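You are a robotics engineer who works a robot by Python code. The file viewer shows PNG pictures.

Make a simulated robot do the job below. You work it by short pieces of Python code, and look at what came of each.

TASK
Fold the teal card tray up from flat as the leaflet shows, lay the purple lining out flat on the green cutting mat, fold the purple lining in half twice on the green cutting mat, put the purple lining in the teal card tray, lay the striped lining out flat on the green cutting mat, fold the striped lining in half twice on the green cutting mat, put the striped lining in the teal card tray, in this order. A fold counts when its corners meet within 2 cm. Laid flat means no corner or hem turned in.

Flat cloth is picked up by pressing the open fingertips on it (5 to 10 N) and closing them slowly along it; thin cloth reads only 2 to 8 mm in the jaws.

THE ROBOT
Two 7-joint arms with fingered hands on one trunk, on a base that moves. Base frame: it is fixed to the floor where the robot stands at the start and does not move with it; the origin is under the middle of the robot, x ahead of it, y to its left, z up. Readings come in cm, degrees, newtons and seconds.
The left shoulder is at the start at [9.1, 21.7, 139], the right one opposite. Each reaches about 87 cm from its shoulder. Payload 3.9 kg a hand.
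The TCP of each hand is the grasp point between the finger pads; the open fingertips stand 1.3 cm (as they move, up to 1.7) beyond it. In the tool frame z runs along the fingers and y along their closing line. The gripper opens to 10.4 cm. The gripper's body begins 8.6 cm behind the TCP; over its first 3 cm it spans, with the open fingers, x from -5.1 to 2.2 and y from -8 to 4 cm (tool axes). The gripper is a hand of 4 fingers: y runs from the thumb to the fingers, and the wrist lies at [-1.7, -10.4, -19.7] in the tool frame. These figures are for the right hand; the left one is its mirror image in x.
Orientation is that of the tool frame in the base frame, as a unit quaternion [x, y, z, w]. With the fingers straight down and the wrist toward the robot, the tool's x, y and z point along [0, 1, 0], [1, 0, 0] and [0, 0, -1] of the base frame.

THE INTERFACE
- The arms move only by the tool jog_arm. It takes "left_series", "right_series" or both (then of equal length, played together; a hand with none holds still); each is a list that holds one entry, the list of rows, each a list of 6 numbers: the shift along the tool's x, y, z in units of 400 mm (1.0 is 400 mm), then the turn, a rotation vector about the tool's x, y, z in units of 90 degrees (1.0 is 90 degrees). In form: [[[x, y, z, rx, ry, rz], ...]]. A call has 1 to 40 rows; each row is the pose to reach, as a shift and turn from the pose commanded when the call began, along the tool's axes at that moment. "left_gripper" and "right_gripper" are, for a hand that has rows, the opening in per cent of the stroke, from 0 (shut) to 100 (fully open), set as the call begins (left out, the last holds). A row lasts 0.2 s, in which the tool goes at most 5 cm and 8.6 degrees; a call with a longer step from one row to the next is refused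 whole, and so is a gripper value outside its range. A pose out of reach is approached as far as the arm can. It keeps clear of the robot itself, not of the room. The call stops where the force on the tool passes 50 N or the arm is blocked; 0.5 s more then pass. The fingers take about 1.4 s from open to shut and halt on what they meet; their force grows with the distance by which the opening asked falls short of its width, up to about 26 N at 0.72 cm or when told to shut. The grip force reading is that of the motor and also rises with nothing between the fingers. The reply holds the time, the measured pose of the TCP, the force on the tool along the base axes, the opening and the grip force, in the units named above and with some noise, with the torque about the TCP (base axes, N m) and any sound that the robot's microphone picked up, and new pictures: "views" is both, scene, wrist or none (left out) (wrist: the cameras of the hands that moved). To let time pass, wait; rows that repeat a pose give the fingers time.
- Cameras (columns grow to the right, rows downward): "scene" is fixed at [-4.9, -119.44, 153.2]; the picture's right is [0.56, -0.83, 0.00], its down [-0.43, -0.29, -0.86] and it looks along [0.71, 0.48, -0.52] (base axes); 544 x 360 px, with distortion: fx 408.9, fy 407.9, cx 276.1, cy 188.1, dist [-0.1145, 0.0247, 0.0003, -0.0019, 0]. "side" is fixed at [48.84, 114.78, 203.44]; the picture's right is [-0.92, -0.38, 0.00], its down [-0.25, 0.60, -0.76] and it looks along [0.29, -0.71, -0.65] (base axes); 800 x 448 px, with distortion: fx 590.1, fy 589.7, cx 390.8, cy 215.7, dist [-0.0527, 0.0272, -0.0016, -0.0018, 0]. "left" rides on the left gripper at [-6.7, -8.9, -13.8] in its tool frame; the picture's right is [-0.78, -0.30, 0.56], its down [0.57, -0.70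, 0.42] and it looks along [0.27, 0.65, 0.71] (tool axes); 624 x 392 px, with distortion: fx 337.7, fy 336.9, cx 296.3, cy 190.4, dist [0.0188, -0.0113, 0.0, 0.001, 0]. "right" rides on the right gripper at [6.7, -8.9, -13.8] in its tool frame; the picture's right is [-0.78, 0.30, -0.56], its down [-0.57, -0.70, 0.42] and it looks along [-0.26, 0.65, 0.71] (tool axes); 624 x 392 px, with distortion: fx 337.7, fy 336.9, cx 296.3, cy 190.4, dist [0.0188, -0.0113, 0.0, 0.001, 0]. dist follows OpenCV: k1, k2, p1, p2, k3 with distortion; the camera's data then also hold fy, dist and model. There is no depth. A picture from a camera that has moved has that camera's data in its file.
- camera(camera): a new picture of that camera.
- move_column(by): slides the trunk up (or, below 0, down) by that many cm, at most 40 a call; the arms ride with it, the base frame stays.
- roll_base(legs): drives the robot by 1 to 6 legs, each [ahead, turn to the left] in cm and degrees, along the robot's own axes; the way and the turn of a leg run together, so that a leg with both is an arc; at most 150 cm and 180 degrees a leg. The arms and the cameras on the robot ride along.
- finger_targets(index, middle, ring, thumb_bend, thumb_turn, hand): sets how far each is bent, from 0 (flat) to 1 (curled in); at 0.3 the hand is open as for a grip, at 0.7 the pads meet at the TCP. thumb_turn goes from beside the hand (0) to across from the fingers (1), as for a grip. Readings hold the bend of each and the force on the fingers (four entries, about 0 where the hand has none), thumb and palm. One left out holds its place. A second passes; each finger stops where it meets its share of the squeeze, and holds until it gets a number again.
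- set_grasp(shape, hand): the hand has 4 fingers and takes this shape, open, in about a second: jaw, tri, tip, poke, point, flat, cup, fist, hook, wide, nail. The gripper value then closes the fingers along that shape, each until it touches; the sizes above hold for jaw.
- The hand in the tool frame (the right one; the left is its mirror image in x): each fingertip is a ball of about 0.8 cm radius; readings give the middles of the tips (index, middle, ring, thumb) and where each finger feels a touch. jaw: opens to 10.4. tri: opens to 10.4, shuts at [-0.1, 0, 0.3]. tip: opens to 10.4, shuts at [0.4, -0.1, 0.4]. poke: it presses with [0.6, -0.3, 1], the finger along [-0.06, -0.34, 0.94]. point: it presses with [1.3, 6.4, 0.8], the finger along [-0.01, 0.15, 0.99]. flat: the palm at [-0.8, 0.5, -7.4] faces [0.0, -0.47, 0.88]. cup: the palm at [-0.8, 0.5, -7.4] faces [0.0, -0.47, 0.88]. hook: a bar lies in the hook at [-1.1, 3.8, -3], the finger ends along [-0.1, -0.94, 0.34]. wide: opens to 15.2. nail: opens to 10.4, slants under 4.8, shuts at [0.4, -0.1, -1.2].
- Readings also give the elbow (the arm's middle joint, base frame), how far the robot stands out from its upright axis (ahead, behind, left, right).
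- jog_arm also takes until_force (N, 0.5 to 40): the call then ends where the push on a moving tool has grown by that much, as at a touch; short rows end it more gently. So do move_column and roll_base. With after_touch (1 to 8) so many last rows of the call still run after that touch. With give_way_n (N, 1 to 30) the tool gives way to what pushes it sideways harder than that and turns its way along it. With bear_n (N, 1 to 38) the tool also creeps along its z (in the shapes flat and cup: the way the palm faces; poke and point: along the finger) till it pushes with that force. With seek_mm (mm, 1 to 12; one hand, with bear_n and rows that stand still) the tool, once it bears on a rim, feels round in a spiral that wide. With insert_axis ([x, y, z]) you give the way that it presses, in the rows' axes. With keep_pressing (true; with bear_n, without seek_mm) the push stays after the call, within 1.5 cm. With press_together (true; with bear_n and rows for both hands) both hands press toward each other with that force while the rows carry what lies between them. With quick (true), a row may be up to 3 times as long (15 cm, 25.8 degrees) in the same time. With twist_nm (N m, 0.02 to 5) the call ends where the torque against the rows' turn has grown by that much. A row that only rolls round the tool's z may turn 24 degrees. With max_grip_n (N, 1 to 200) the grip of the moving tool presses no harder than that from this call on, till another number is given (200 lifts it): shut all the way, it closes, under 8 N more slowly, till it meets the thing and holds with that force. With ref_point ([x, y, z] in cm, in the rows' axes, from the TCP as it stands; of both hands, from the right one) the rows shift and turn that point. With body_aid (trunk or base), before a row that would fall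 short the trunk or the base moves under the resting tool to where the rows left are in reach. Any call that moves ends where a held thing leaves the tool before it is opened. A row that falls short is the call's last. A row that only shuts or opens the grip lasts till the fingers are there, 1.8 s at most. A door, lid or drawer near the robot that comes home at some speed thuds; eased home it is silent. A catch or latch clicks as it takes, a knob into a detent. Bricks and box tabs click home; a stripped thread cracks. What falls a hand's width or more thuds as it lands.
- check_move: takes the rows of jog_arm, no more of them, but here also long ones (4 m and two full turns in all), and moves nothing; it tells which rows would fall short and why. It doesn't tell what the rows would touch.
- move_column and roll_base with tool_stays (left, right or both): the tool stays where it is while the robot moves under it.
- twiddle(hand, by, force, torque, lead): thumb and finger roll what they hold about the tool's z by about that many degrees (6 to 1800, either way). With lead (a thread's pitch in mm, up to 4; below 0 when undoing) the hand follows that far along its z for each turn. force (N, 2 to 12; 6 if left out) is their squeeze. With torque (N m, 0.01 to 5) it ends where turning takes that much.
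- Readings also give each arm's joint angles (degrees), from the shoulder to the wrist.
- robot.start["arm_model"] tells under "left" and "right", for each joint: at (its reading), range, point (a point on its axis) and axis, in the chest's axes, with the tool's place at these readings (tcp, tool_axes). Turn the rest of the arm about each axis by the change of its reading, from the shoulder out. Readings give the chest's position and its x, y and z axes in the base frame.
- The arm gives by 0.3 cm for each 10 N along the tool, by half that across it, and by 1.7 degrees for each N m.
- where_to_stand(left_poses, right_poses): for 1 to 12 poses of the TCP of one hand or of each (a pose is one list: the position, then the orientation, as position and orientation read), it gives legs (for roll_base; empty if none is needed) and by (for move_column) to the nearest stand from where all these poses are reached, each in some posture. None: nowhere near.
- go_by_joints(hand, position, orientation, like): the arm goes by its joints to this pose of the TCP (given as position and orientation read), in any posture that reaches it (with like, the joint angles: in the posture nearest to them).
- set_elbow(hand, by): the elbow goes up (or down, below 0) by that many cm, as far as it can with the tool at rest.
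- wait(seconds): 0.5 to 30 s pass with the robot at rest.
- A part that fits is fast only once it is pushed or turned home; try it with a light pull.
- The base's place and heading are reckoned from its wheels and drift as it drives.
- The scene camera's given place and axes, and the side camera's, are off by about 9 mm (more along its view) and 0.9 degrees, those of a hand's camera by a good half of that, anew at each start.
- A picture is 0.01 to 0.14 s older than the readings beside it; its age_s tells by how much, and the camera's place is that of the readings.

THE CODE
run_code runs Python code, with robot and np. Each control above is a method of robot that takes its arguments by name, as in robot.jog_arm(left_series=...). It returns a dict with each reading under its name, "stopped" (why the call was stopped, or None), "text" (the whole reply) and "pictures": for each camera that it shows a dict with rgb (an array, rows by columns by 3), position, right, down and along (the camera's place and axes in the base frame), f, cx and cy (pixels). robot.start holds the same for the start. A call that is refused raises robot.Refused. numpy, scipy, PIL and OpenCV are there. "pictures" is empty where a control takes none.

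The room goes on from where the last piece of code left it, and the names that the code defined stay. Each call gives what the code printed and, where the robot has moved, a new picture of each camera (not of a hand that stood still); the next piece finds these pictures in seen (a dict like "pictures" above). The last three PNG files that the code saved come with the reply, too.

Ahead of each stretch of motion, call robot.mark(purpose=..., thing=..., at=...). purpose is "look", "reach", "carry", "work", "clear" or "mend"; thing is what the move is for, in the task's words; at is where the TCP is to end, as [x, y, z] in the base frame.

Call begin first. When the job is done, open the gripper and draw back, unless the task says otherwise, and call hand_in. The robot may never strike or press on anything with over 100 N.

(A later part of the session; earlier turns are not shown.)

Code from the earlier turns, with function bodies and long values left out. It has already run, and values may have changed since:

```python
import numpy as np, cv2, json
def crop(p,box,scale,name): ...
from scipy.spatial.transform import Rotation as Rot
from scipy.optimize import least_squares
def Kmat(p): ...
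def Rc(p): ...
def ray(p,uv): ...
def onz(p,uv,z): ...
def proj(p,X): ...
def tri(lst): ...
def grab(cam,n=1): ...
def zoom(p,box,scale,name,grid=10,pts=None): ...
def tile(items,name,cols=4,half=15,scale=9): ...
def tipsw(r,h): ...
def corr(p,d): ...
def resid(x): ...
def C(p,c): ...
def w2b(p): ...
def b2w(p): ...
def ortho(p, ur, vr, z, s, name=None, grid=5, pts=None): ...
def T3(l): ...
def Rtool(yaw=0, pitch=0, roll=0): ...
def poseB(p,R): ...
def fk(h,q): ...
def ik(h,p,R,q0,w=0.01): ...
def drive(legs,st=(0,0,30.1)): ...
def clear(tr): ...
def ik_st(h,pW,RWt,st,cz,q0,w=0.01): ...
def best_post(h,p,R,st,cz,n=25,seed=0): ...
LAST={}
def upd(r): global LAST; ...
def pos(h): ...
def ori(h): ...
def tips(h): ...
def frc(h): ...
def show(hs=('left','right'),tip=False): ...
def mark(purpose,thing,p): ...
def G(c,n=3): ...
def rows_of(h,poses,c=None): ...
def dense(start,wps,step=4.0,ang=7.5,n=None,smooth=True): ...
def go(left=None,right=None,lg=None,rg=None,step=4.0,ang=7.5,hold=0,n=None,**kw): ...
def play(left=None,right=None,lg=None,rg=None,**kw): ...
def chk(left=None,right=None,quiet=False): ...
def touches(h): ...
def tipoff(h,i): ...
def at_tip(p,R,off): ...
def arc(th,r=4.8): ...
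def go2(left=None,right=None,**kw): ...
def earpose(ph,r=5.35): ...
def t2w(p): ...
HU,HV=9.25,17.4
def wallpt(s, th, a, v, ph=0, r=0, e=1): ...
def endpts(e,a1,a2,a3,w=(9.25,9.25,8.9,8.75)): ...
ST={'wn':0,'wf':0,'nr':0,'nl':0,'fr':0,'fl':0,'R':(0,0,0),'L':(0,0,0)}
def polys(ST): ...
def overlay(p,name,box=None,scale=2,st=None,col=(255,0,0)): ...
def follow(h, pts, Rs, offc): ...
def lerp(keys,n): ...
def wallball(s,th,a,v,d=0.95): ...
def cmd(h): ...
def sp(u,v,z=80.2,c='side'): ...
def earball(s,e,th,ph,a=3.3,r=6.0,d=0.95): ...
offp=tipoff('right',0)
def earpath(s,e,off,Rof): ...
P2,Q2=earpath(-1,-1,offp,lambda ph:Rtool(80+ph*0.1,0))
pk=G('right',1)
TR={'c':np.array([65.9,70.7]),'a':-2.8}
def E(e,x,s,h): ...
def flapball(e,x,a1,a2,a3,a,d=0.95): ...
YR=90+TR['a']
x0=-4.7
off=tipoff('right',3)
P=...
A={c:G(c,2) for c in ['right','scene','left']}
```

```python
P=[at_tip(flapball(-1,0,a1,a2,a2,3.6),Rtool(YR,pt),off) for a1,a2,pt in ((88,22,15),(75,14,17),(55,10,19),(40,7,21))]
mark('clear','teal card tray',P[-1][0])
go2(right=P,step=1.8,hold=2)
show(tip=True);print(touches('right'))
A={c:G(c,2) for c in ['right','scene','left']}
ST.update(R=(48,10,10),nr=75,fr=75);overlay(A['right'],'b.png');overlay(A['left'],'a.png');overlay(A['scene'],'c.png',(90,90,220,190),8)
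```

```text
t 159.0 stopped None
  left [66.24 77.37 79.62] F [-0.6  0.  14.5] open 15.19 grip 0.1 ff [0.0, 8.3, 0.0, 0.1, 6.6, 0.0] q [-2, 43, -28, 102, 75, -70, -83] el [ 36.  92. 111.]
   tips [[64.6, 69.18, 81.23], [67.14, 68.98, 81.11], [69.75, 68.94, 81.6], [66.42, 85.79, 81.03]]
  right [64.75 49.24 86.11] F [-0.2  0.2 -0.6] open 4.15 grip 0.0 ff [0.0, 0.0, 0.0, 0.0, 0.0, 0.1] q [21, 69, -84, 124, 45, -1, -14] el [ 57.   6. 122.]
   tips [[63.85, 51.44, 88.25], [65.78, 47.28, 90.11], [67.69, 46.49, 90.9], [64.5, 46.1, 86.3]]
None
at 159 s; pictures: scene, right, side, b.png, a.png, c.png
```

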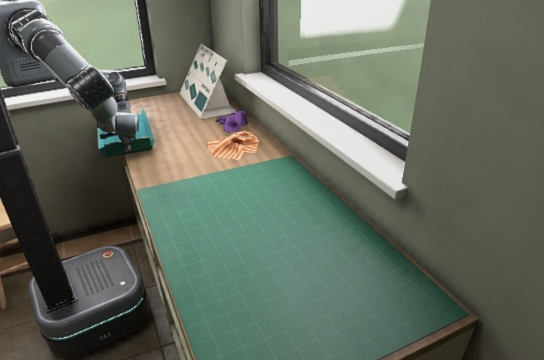

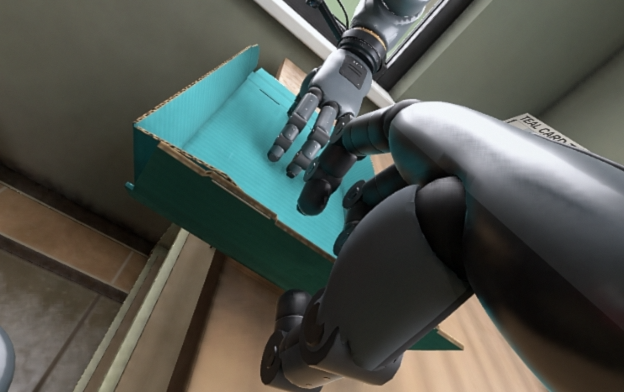

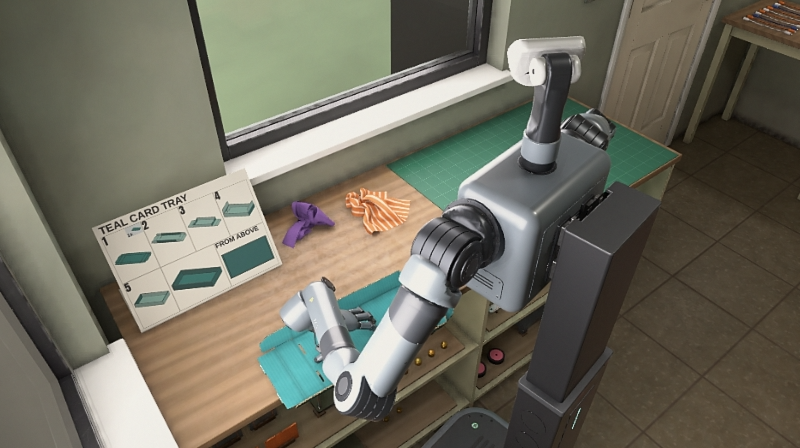

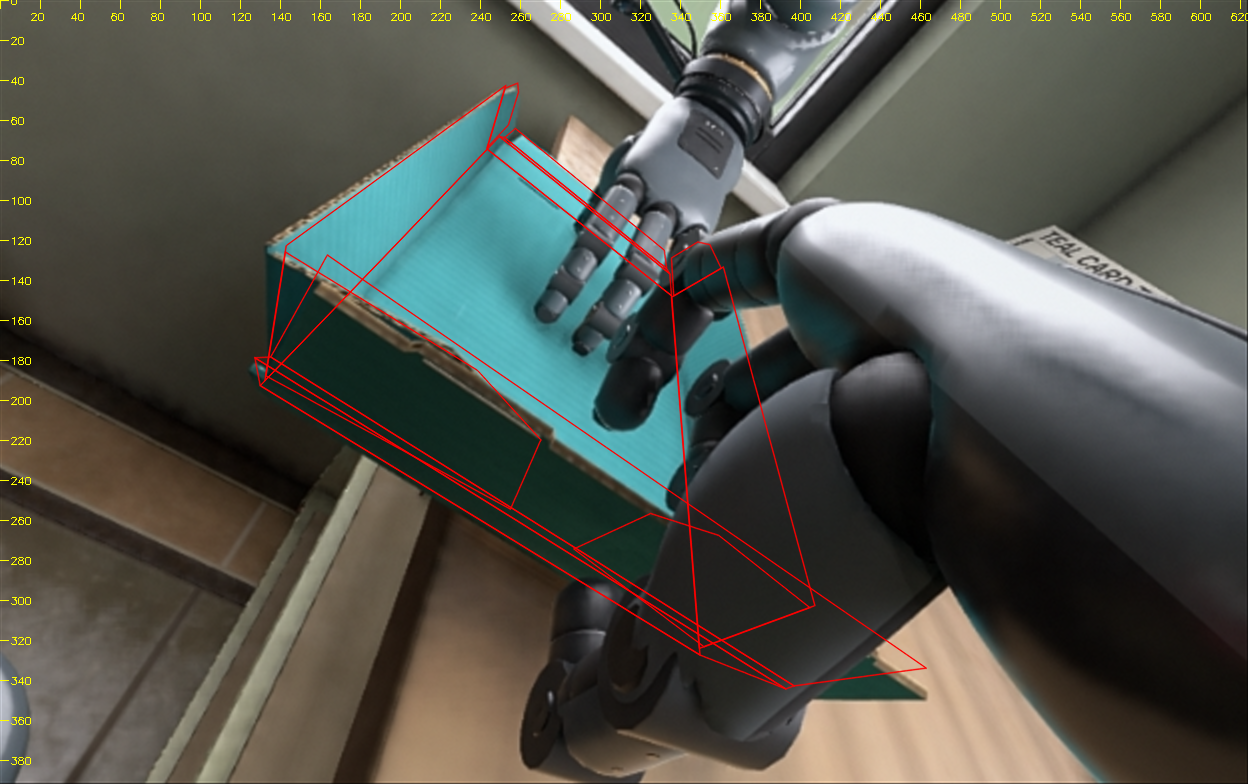

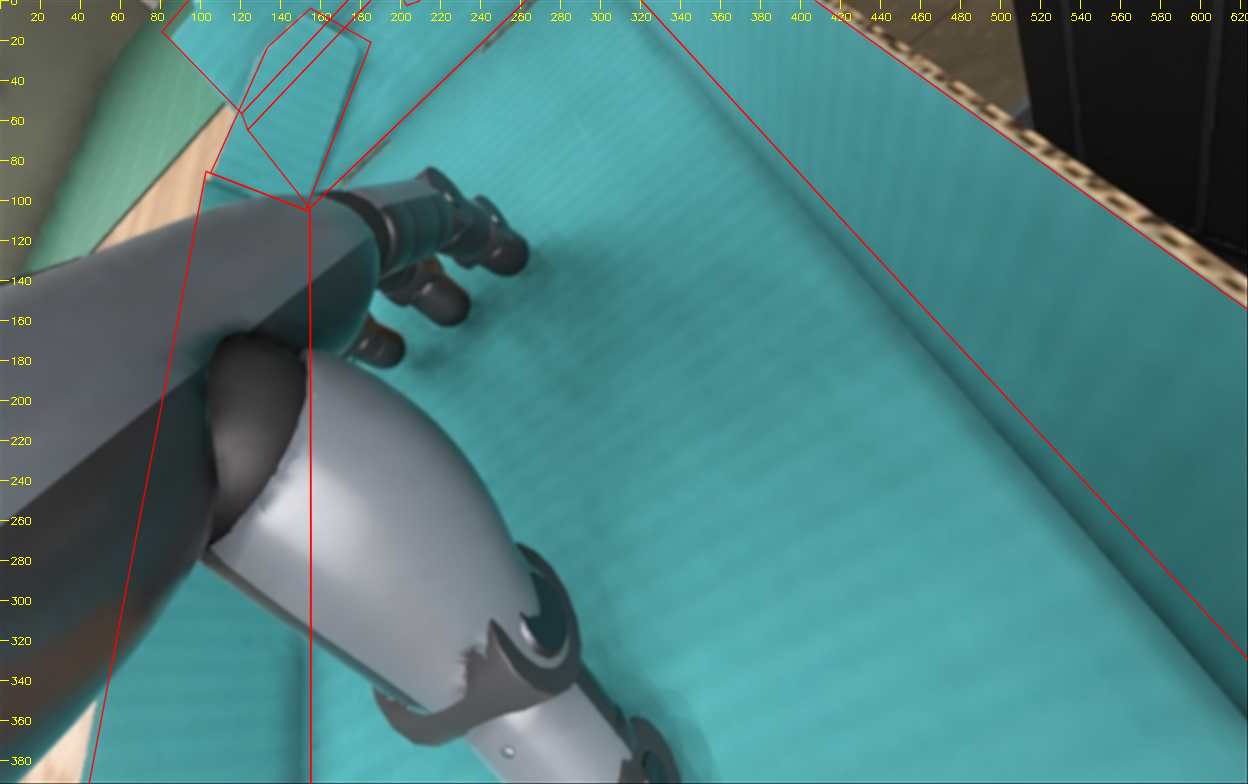

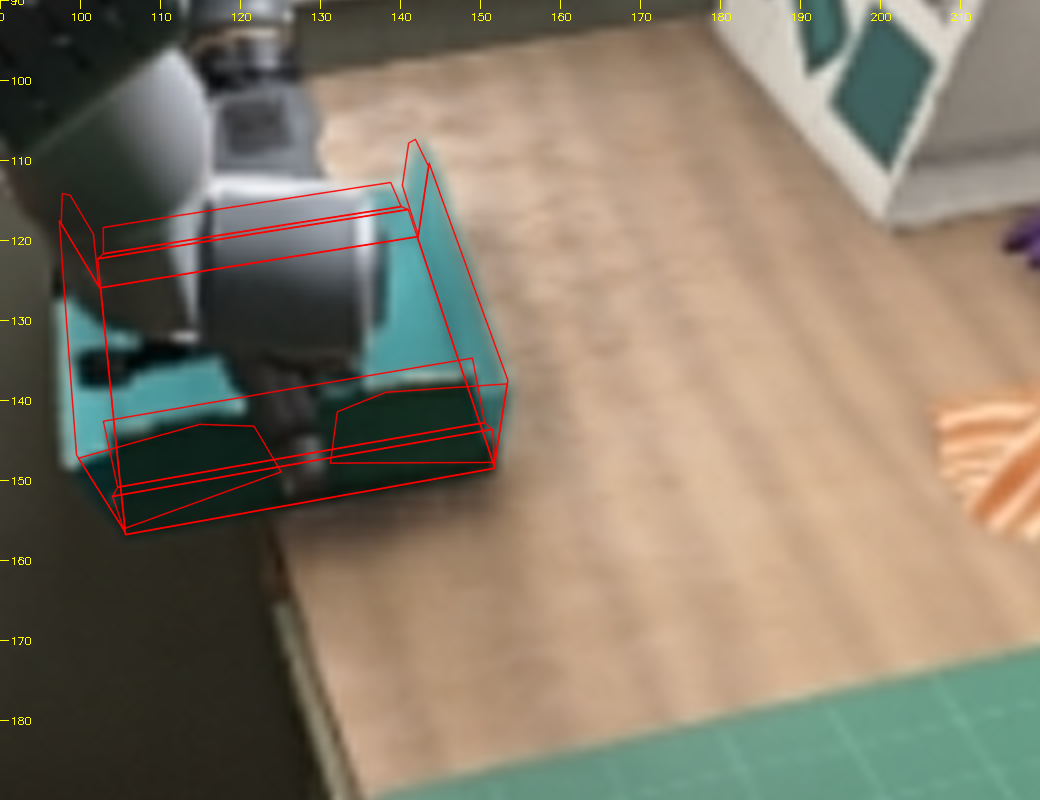

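```python
mark('reach','teal card tray',E(-1,-1,-10.5,5.5))
offi=tipoff('right',0)
go2(right=[at_tip(E(-1,-1.3,-2.5,10.3),Rtool(YR,21),offi),at_tip(E(-1,-1.8,-10.5,10.5),Rtool(YR,22),offi)],step=2.5)
upd(robot.set_grasp(shape='jaw',hand='right'))
offm=np.array([-1.1,2.4,0.4])
go2(right=[at_tip(E(-1,0,-9.5,9.5),Rtool(YR,24),offm),at_tip(E(-1,0,-8.6,7.0),Rtool(YR,25),offm)],rg=30,n=5,hold=1)
show(['right'],tip=True);print(LAST['right_fingertips'])
offm=tipoff('right',1)
P=[at_tip(flapball(-1,0,a1,a2,a2,3.3,d),Rtool(YR,pt),offm) for a1,a2,pt,d in ((48,7,25,1.4),(64,8,25,1.2),(79,10,25,1.0),(86,16,25,1.0),(87,26,25,1.0),(86,37,25,1.0),(86,48,25,1.0))]
print(np.round([p+R.apply(offm) for p,R in P],1));print(np.round([p+R.apply(tipoff('right',3)) for p,R in P],1))
mark('work','teal card tray',P[-1][0])
go2(right=P,step=0.9,hold=2)
show(tip=True);print(touches('right'))
A={c:G(c,2) for c in ['right','scene','left']}
ST.update(R=(86,48,48),nr=90,fr=90,wn=80,wf=80);overlay(A['right'],'b.png');overlay(A['left'],'a.png',(0,0,400,250),3);overlay(A['scene'],'c.png',(90,90,220,190),8)
```

```text
t 163.2 stopped None
  right [63.64 42.54 86.45] F [-0.2 -0.2  0. ] open 3.27 grip 0.1 ff [0.1, 0.1, 0.0, 0.0, 0.0, 0.1] q [35, 78, -106, 121, 42, 21, -12] el [ 58.   5. 128.]
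   tips [[62.85, 44.68, 86.98], [64.84, 44.68, 87.14], [66.82, 44.55, 87.35], [63.57, 40.41, 85.09]]
[[0.88, 2.13, 0.4], [-1.1, 2.28, 0.29], [-3.09, 2.33, 0.09], [-0.03, -2.51, 0.34]]
[[64.7 46.9 86.6]
 [64.8 49.2 88.3]
 [65.  51.9 89.1]
 [65.1 53.8 89.1]
 [65.1 55.2 88.6]
 [65.2 56.1 87.7]
 [65.2 56.8 86.4]]
[[63.5 42.6 84.6]
 [63.6 44.9 86.2]
 [63.7 47.6 87. ]
 [63.8 49.5 87. ]
 [63.9 50.9 86.5]
 [63.9 51.9 85.6]
 [63.9 52.5 84.4]]
t 167.3 stopped None
  left [66.24 77.36 79.63] F [-0.1  0.8 13.9] open 15.19 grip 0.1 ff [0.1, 8.5, 0.0, 0.1, 6.2, 0.1] q [-2, 43, -28, 102, 75, -70, -83] el [ 35.  92. 112.]
   tips [[64.6, 69.16, 81.24], [67.13, 68.97, 81.12], [69.75, 68.93, 81.61], [66.41, 85.78, 81.04]]
  right [64.01 54.6  86.11] F [-0.1 -2.4 11.1] open 3.14 grip 0.0 ff [5.0, 5.2, 0.0, 0.0, 0.0, 0.0] q [17, 59, -78, 121, 54, -4, -26] el [ 56.   8. 118.]
   tips [[63.24, 56.9, 86.72], [65.18, 56.89, 86.8], [67.19, 56.59, 87.05], [63.97, 52.56, 84.8]]
[[62.83, 57.39, 85.98], [65.2, 57.06, 85.94], None, None]
at 167 s; pictures: scene, right, side, b.png, a.png, c.png
```

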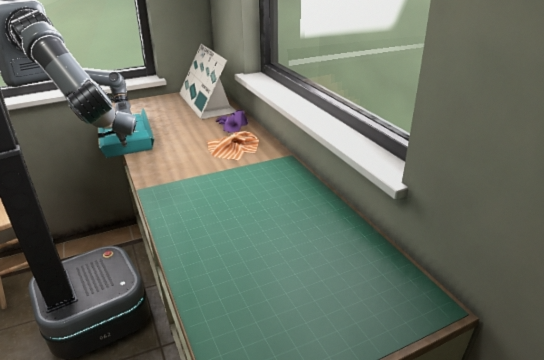

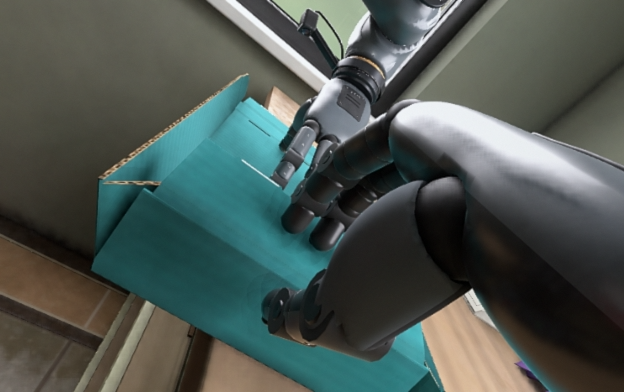

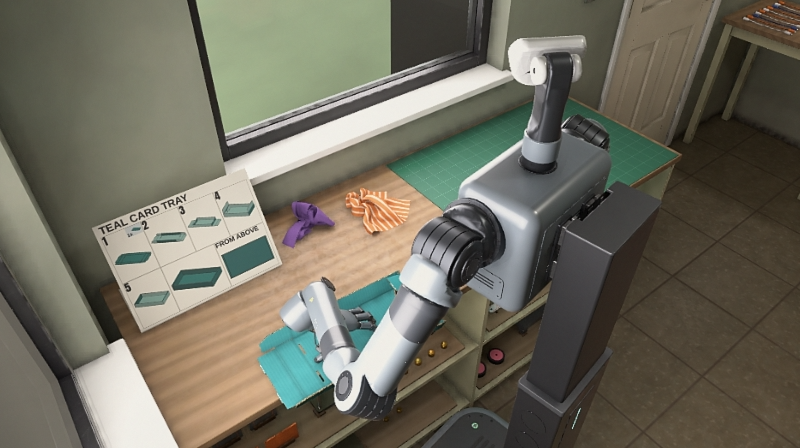

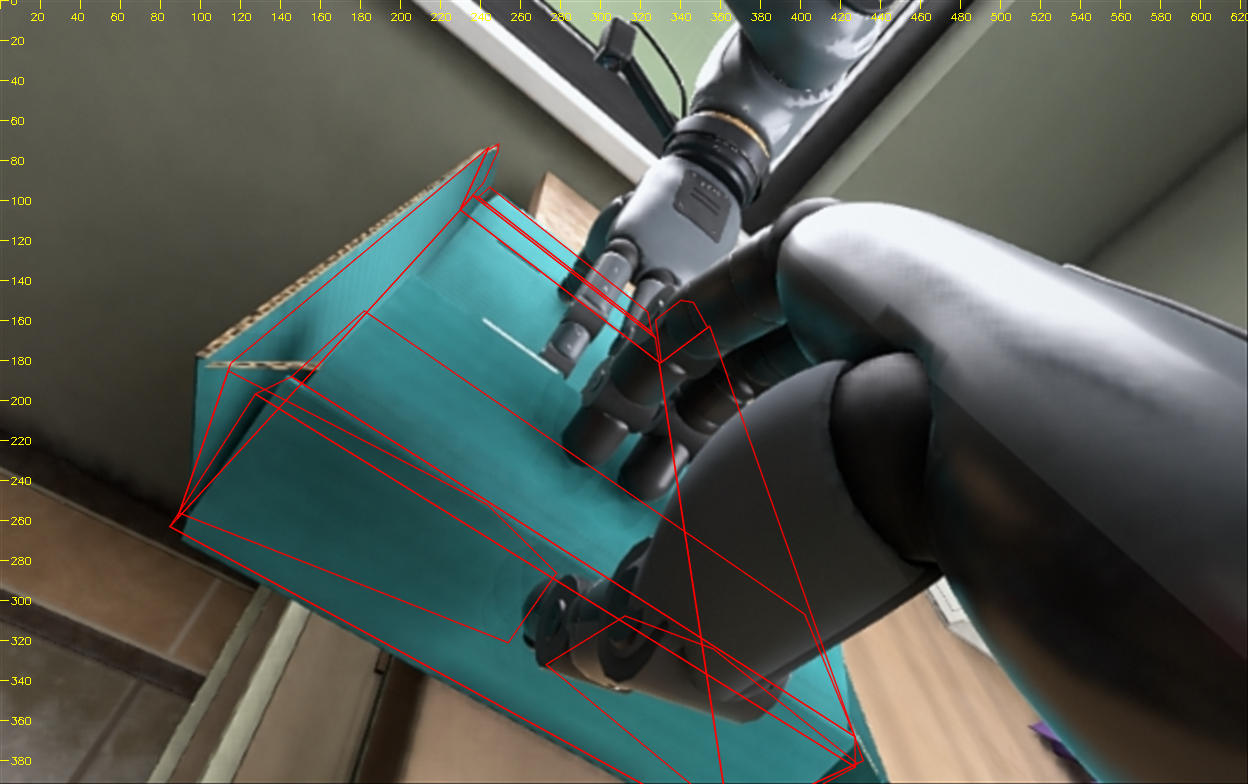

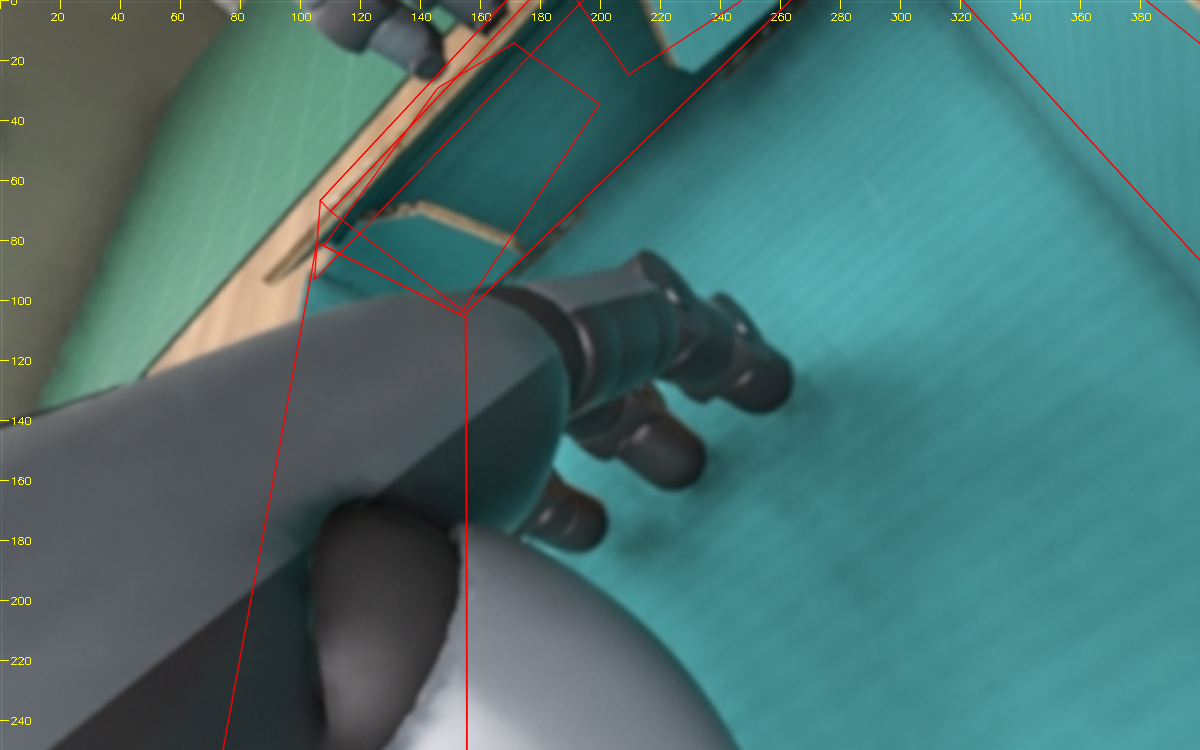

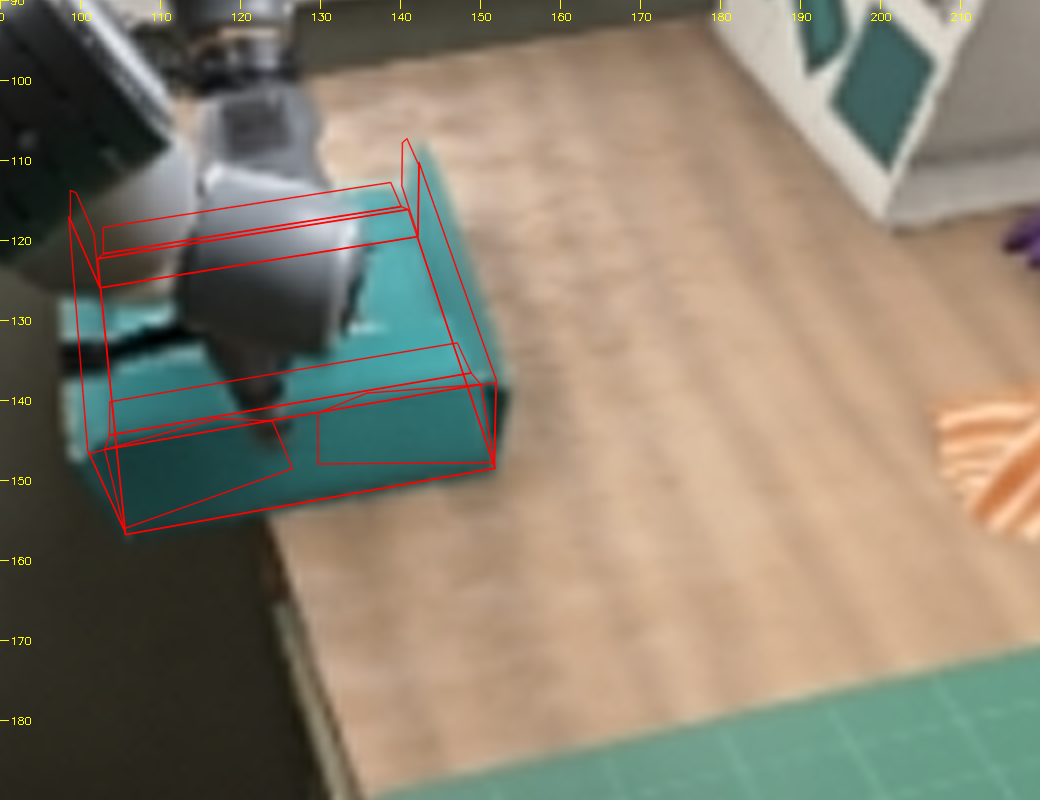

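```python
def sh(p,e=-1):
    q=Rot.from_euler('z',-TR['a'],degrees=True).apply(np.array(p,float)-[*TR['c'],80.15]);return np.round([q[0],HV-e*q[1],q[2]],2)
print([sh(t) for t in tips('right')])
P=[at_tip(E(-1,0,3.0,6.45),Rtool(YR,28),offm),at_tip(E(-1,0,2.0,6.3),Rtool(YR,30),offm)]
go2(right=P,step=0.4,ang=2.5,hold=2)
show(['right']);print([sh(t) for t in tips('right')],[t and sh(t) for t in touches('right')])
A={c:G(c,2) for c in ['right','scene','left']}
ST.update(R=(84,48,48),nr=88,fr=88,wn=80,wf=80);overlay(A['right'],'b.png');overlay(A['left'],'a.png',(0,0,400,250),3);overlay(A['scene'],'c.png',(90,90,220,190),8)
```

```text
[array([-1.98,  3.49,  6.57]), array([-0.04,  3.58,  6.65]), array([1.98, 3.37, 6.9 ]), array([-1.05, -0.81,  4.65])]
t 168.6 stopped None
  right [64.08 53.32 85.91] F [-0.1  0.   7.9] open 3.12 grip 0.0 ff [0.4, 6.8, 0.1, 0.0, 0.0, 0.0] q [28, 62, -92, 119, 56, 11, -24] el [ 59.   9. 120.]
[array([-1.93,  2.24,  6.62]), array([0.16, 2.13, 6.55]), array([2.12, 2.  , 6.86]), array([-0.92, -1.99,  4.3 ])] [array([-2.25,  2.82,  5.83]), array([0.2 , 2.4 , 5.66]), None, None]
at 169 s; pictures: scene, right, side, b.png, a.png, c.png
```

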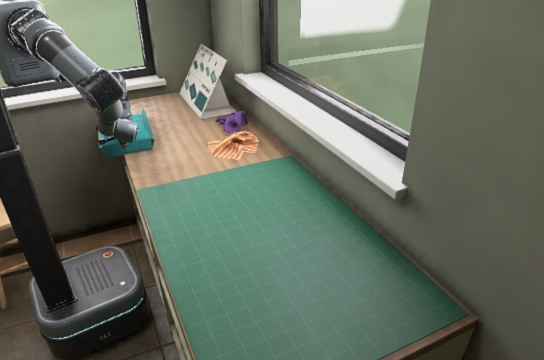

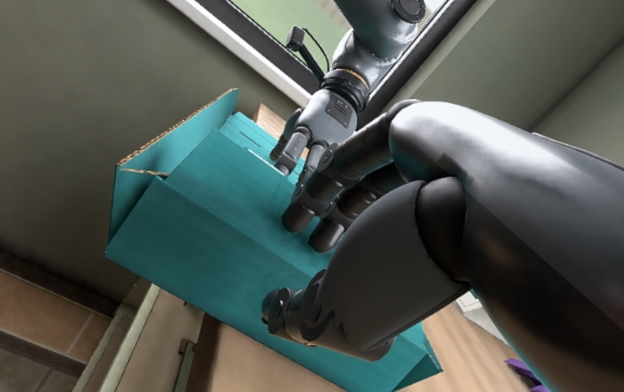

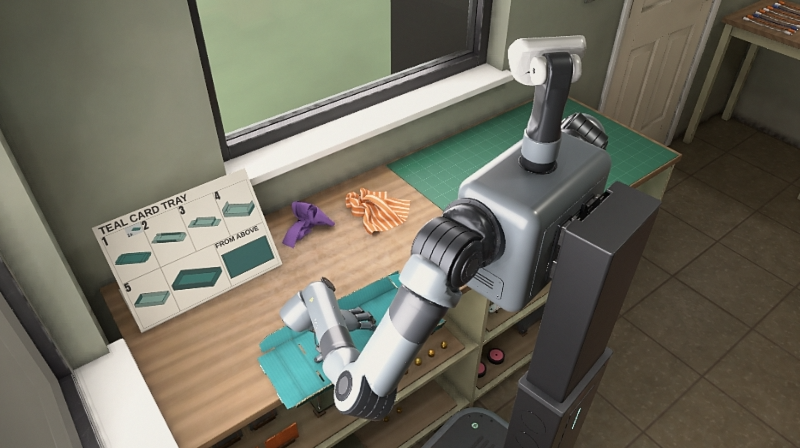

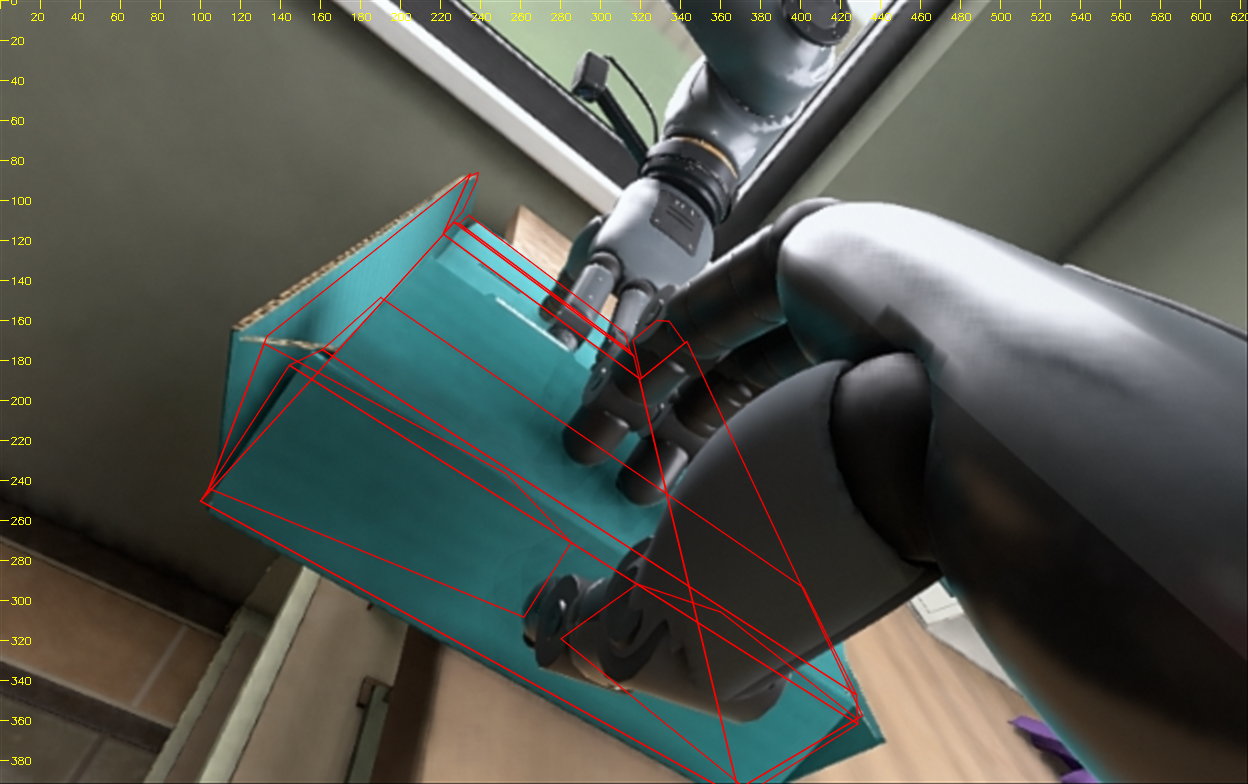

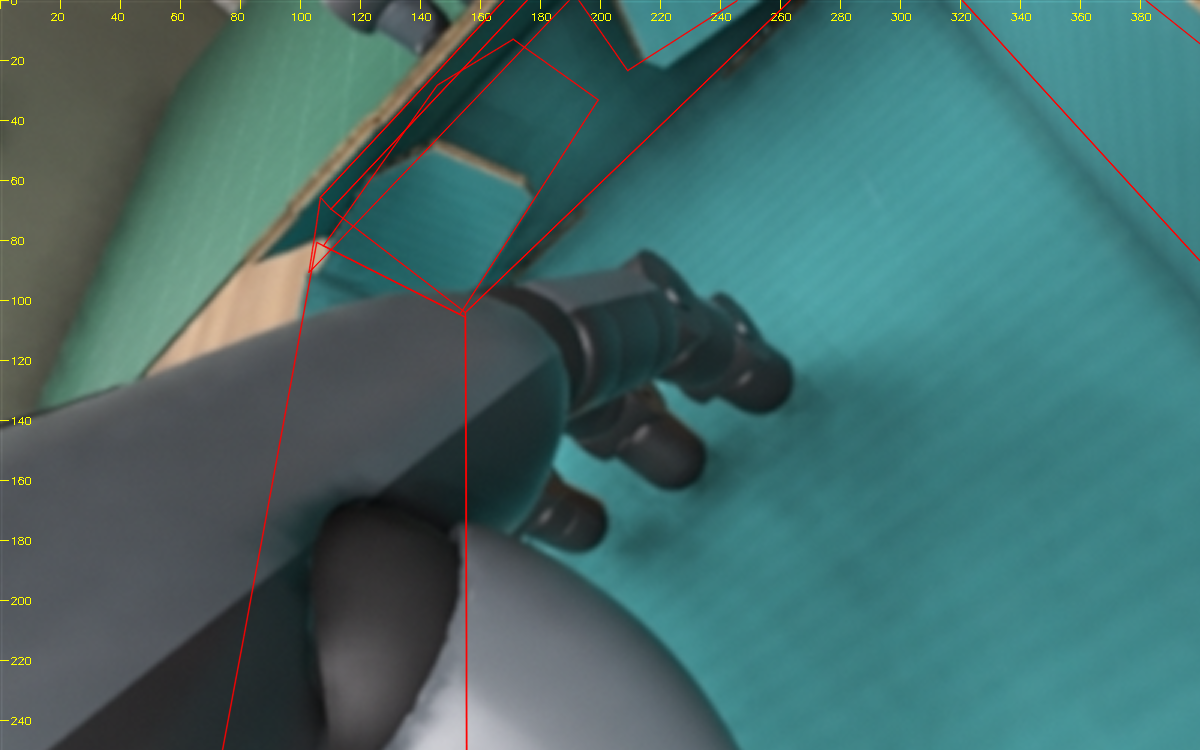

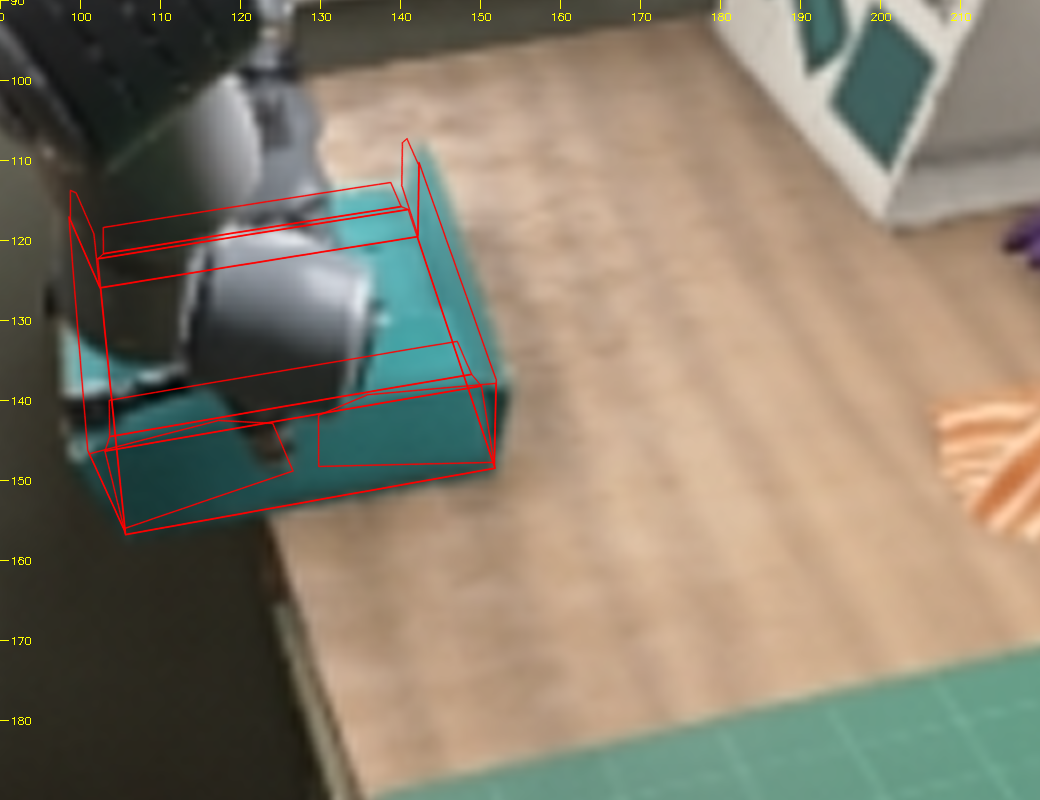

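```python
def fitend(p,e,feat,x0=(90,45,45)):
    def f(x):
        q=endpts(e,*x);r=[]
        for (i,j),uv in feat: r+=list(proj(p,w2b(t2w(q[i][j])))[0]-uv)
        return np.r_[r,(x[1]-x[2])*0.05]
    s=least_squares(f,x0);return np.round(s.x,1),np.round(s.fun,1)
print(fitend(A['right'],-1,[((1,0),(148,181)),((2,0),(165,177)),((3,0),(208,128))]))
P=[at_tip(E(-1,0,2.2,5.8),Rtool(YR,27),offm),at_tip(E(-1,0,2.5,4.7),Rtool(YR,19),offm)]
go2(right=P,step=0.3,ang=2.5,hold=2)
show(['right']);print([sh(t) for t in tips('right')],[t and sh(t) for t in touches('right')])
A={c:G(c,2) for c in ['right','scene','left']}
ST.update(R=(84,62,62),nr=90,fr=90,wn=82,wf=82);overlay(A['right'],'b.png');overlay(A['left'],'a.png',(0,0,400,250),3);overlay(A['scene'],'c.png',(90,90,220,190),8)
```

```text
(array([86.8, 57.5, 13.5]), array([-1.3, -0.9, -2.5, -3.5, -2.5, -1.5,  2.2]))
t 170.9 stopped None
  right [63.92 53.65 85.91] F [ 1.6 -9.5 36. ] open 2.98 grip 0.2 ff [32.5, 5.5, 0.1, 0.0, 0.1, 0.0] q [11, 58, -72, 122, 50, -12, -24] el [ 53.   8. 117.]
[array([-2.03,  2.54,  6.15]), array([-0.04,  2.39,  6.2 ]), array([1.97, 2.45, 6.52]), array([-1.11, -1.86,  4.6 ])] [array([-2.41,  3.03,  5.41]), array([0.03, 2.46, 5.39]), None, None]
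at 171 s; pictures: scene, right, side, b.png, a.png, c.png
```

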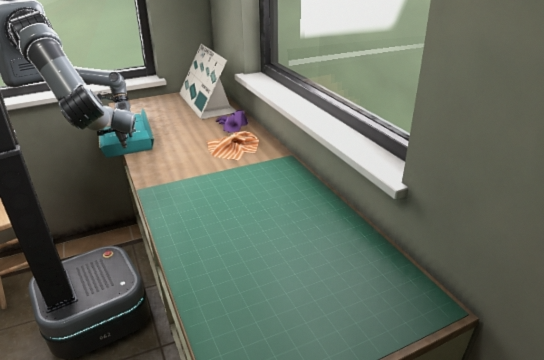

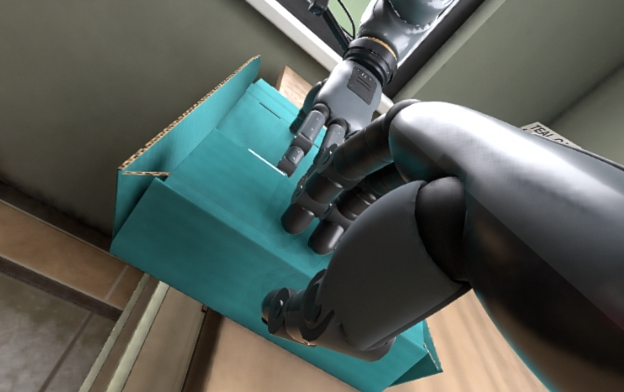

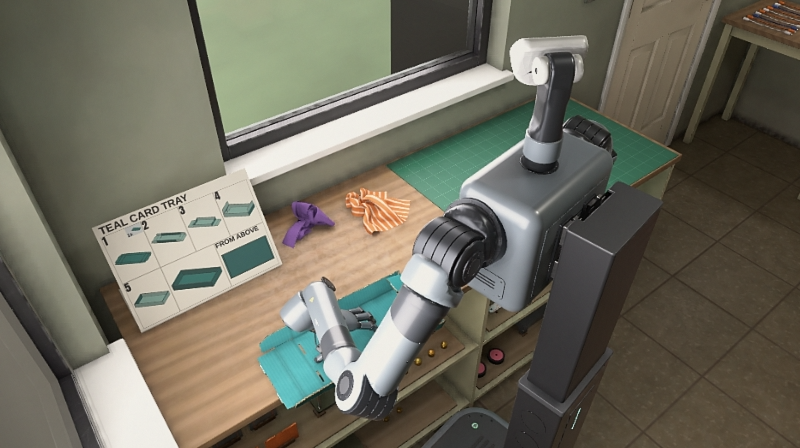

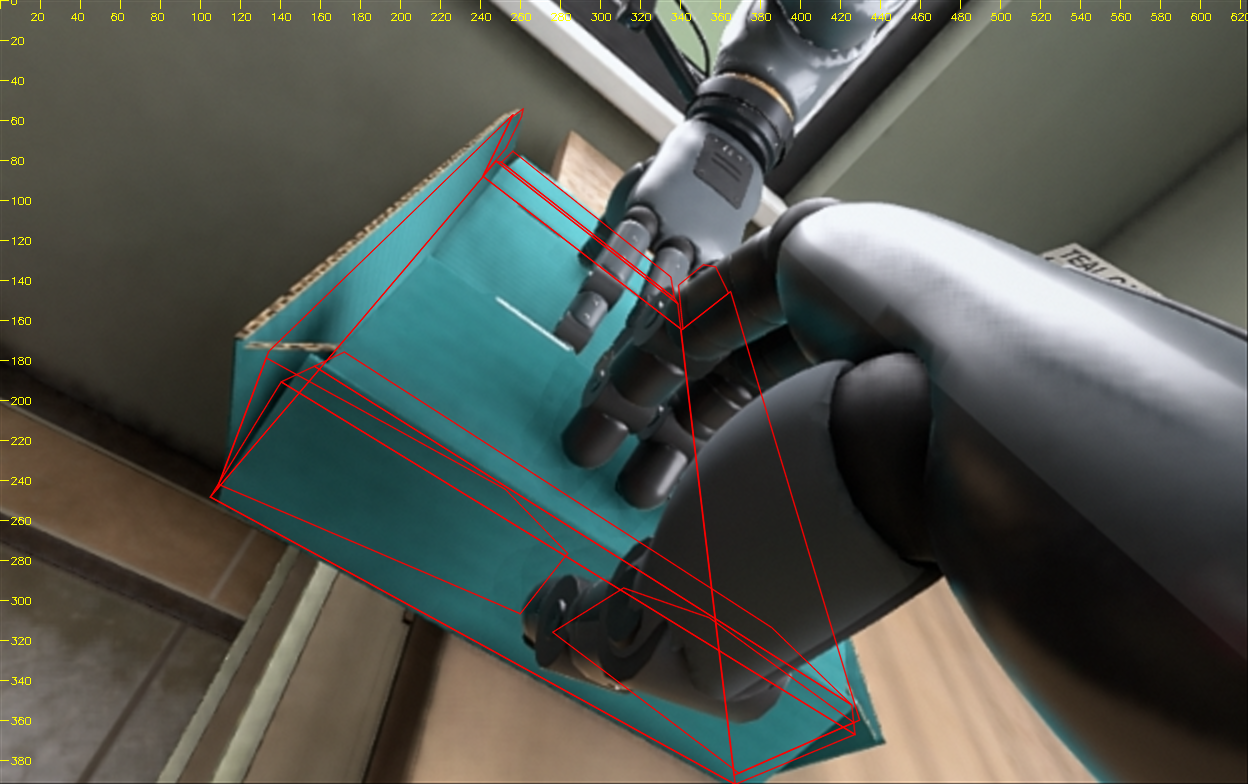

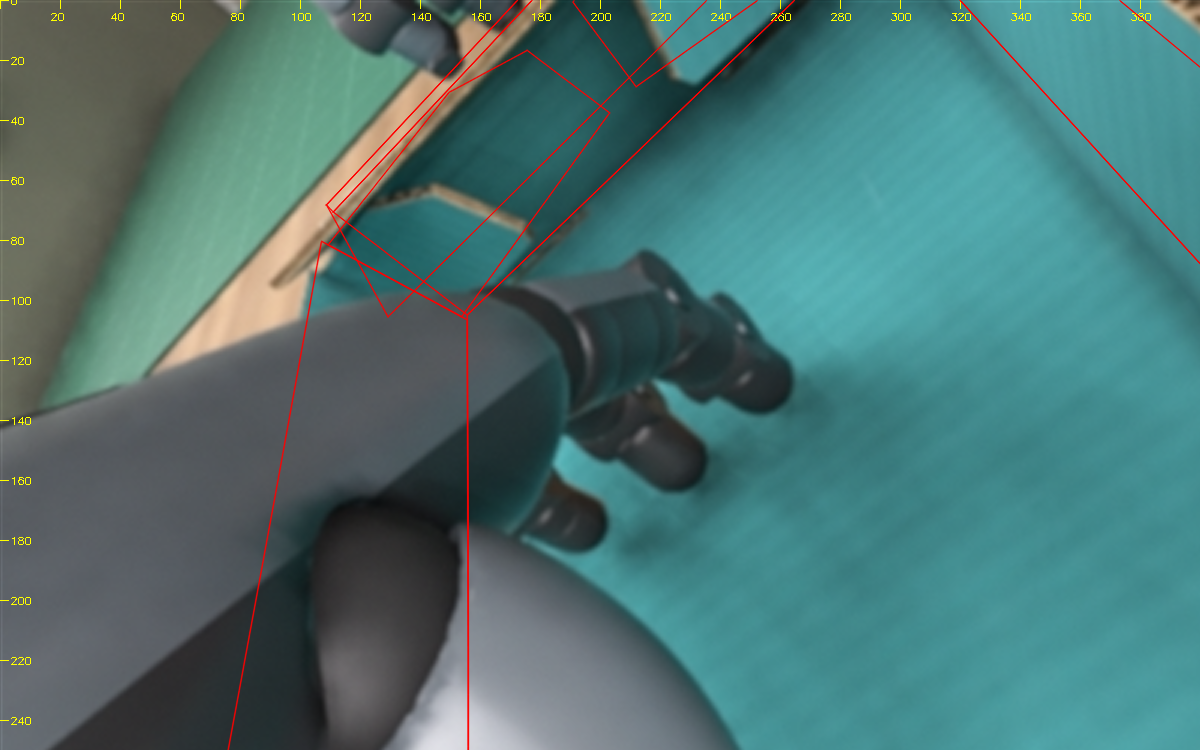

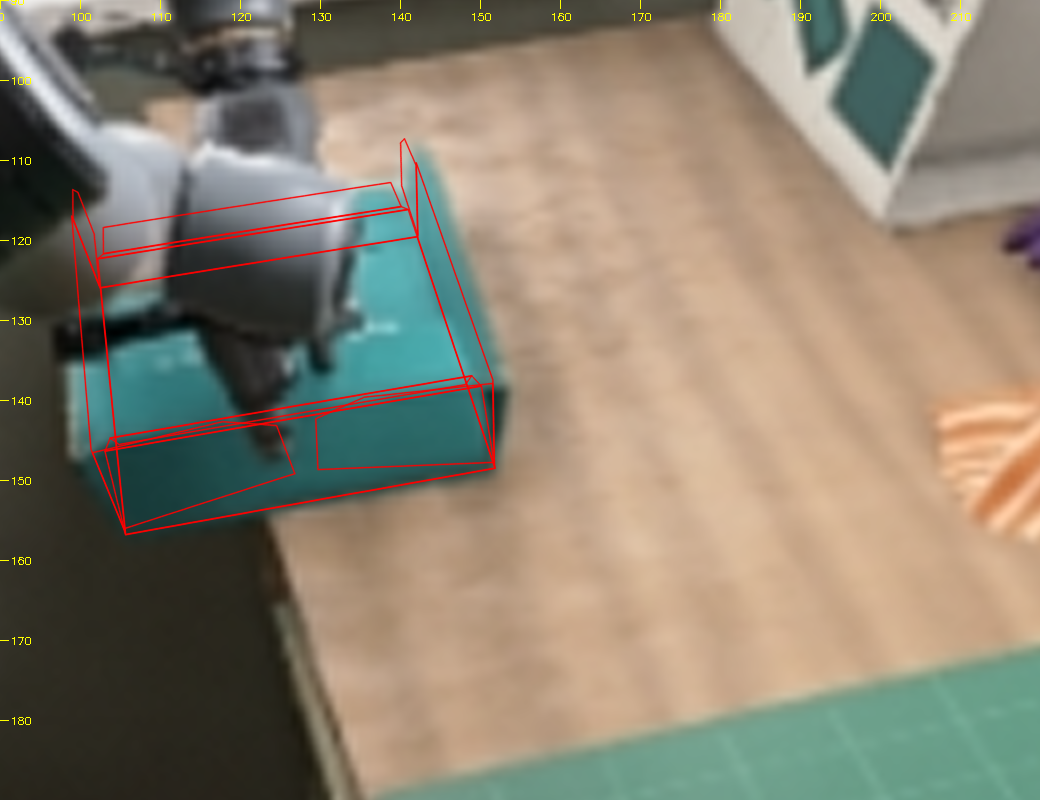

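```python
mark('mend','teal card tray',E(-1,-1,0,5.5))
offm45=np.array([-1.1,3.05,0.35])
go2(right=[at_tip(E(-1,0,2.5,6.9),Rtool(YR,25),offm),at_tip(E(-1,0,2.7,8.2),Rtool(YR,34),offm)],step=0.6,ang=4)
go2(right=[at_tip(E(-1,0,3.3,8.4),Rtool(YR,38),offm45)],rg=45,n=3)
offm=tipoff('right',1)
go2(right=[at_tip(E(-1,0,3.8,7.7),Rtool(YR,38),offm),at_tip(E(-1,0,3.4,7.2),Rtool(YR,37),offm),at_tip(E(-1,0,2.5,6.8),Rtool(YR,36),offm)],step=0.4,hold=1)
show(['right']);print([sh(t) for t in tips('right')],[t and sh(t) for t in touches('right')])
A={c:G(c,2) for c in ['right','scene','left']}
ST.update(R=(80,45,45),nr=85,fr=85,wn=75,wf=75);overlay(A['right'],'b.png');overlay(A['left'],'a.png',(0,0,400,250),3);overlay(A['scene'],'c.png',(90,90,220,190),8)
```

```text
t 175.3 stopped None
  right [63.93 53.02 85.24] F [-0.5 -1.3  4.9] open 4.74 grip 0.0 ff [0.9, 4.4, 0.0, 0.0, 0.0, 0.0] q [37, 60, -106, 113, 56, 27, -22] el [ 62.  10. 121.]
[array([-2.1 ,  2.42,  6.64]), array([-0.09,  2.21,  6.56]), array([1.97, 2.22, 6.86]), array([-1.05, -2.75,  2.97])] [array([-2.49,  3.18,  6.08]), array([-0.02,  2.73,  5.9 ]), None, None]
at 175 s; pictures: scene, right, side, b.png, a.png, c.png
```

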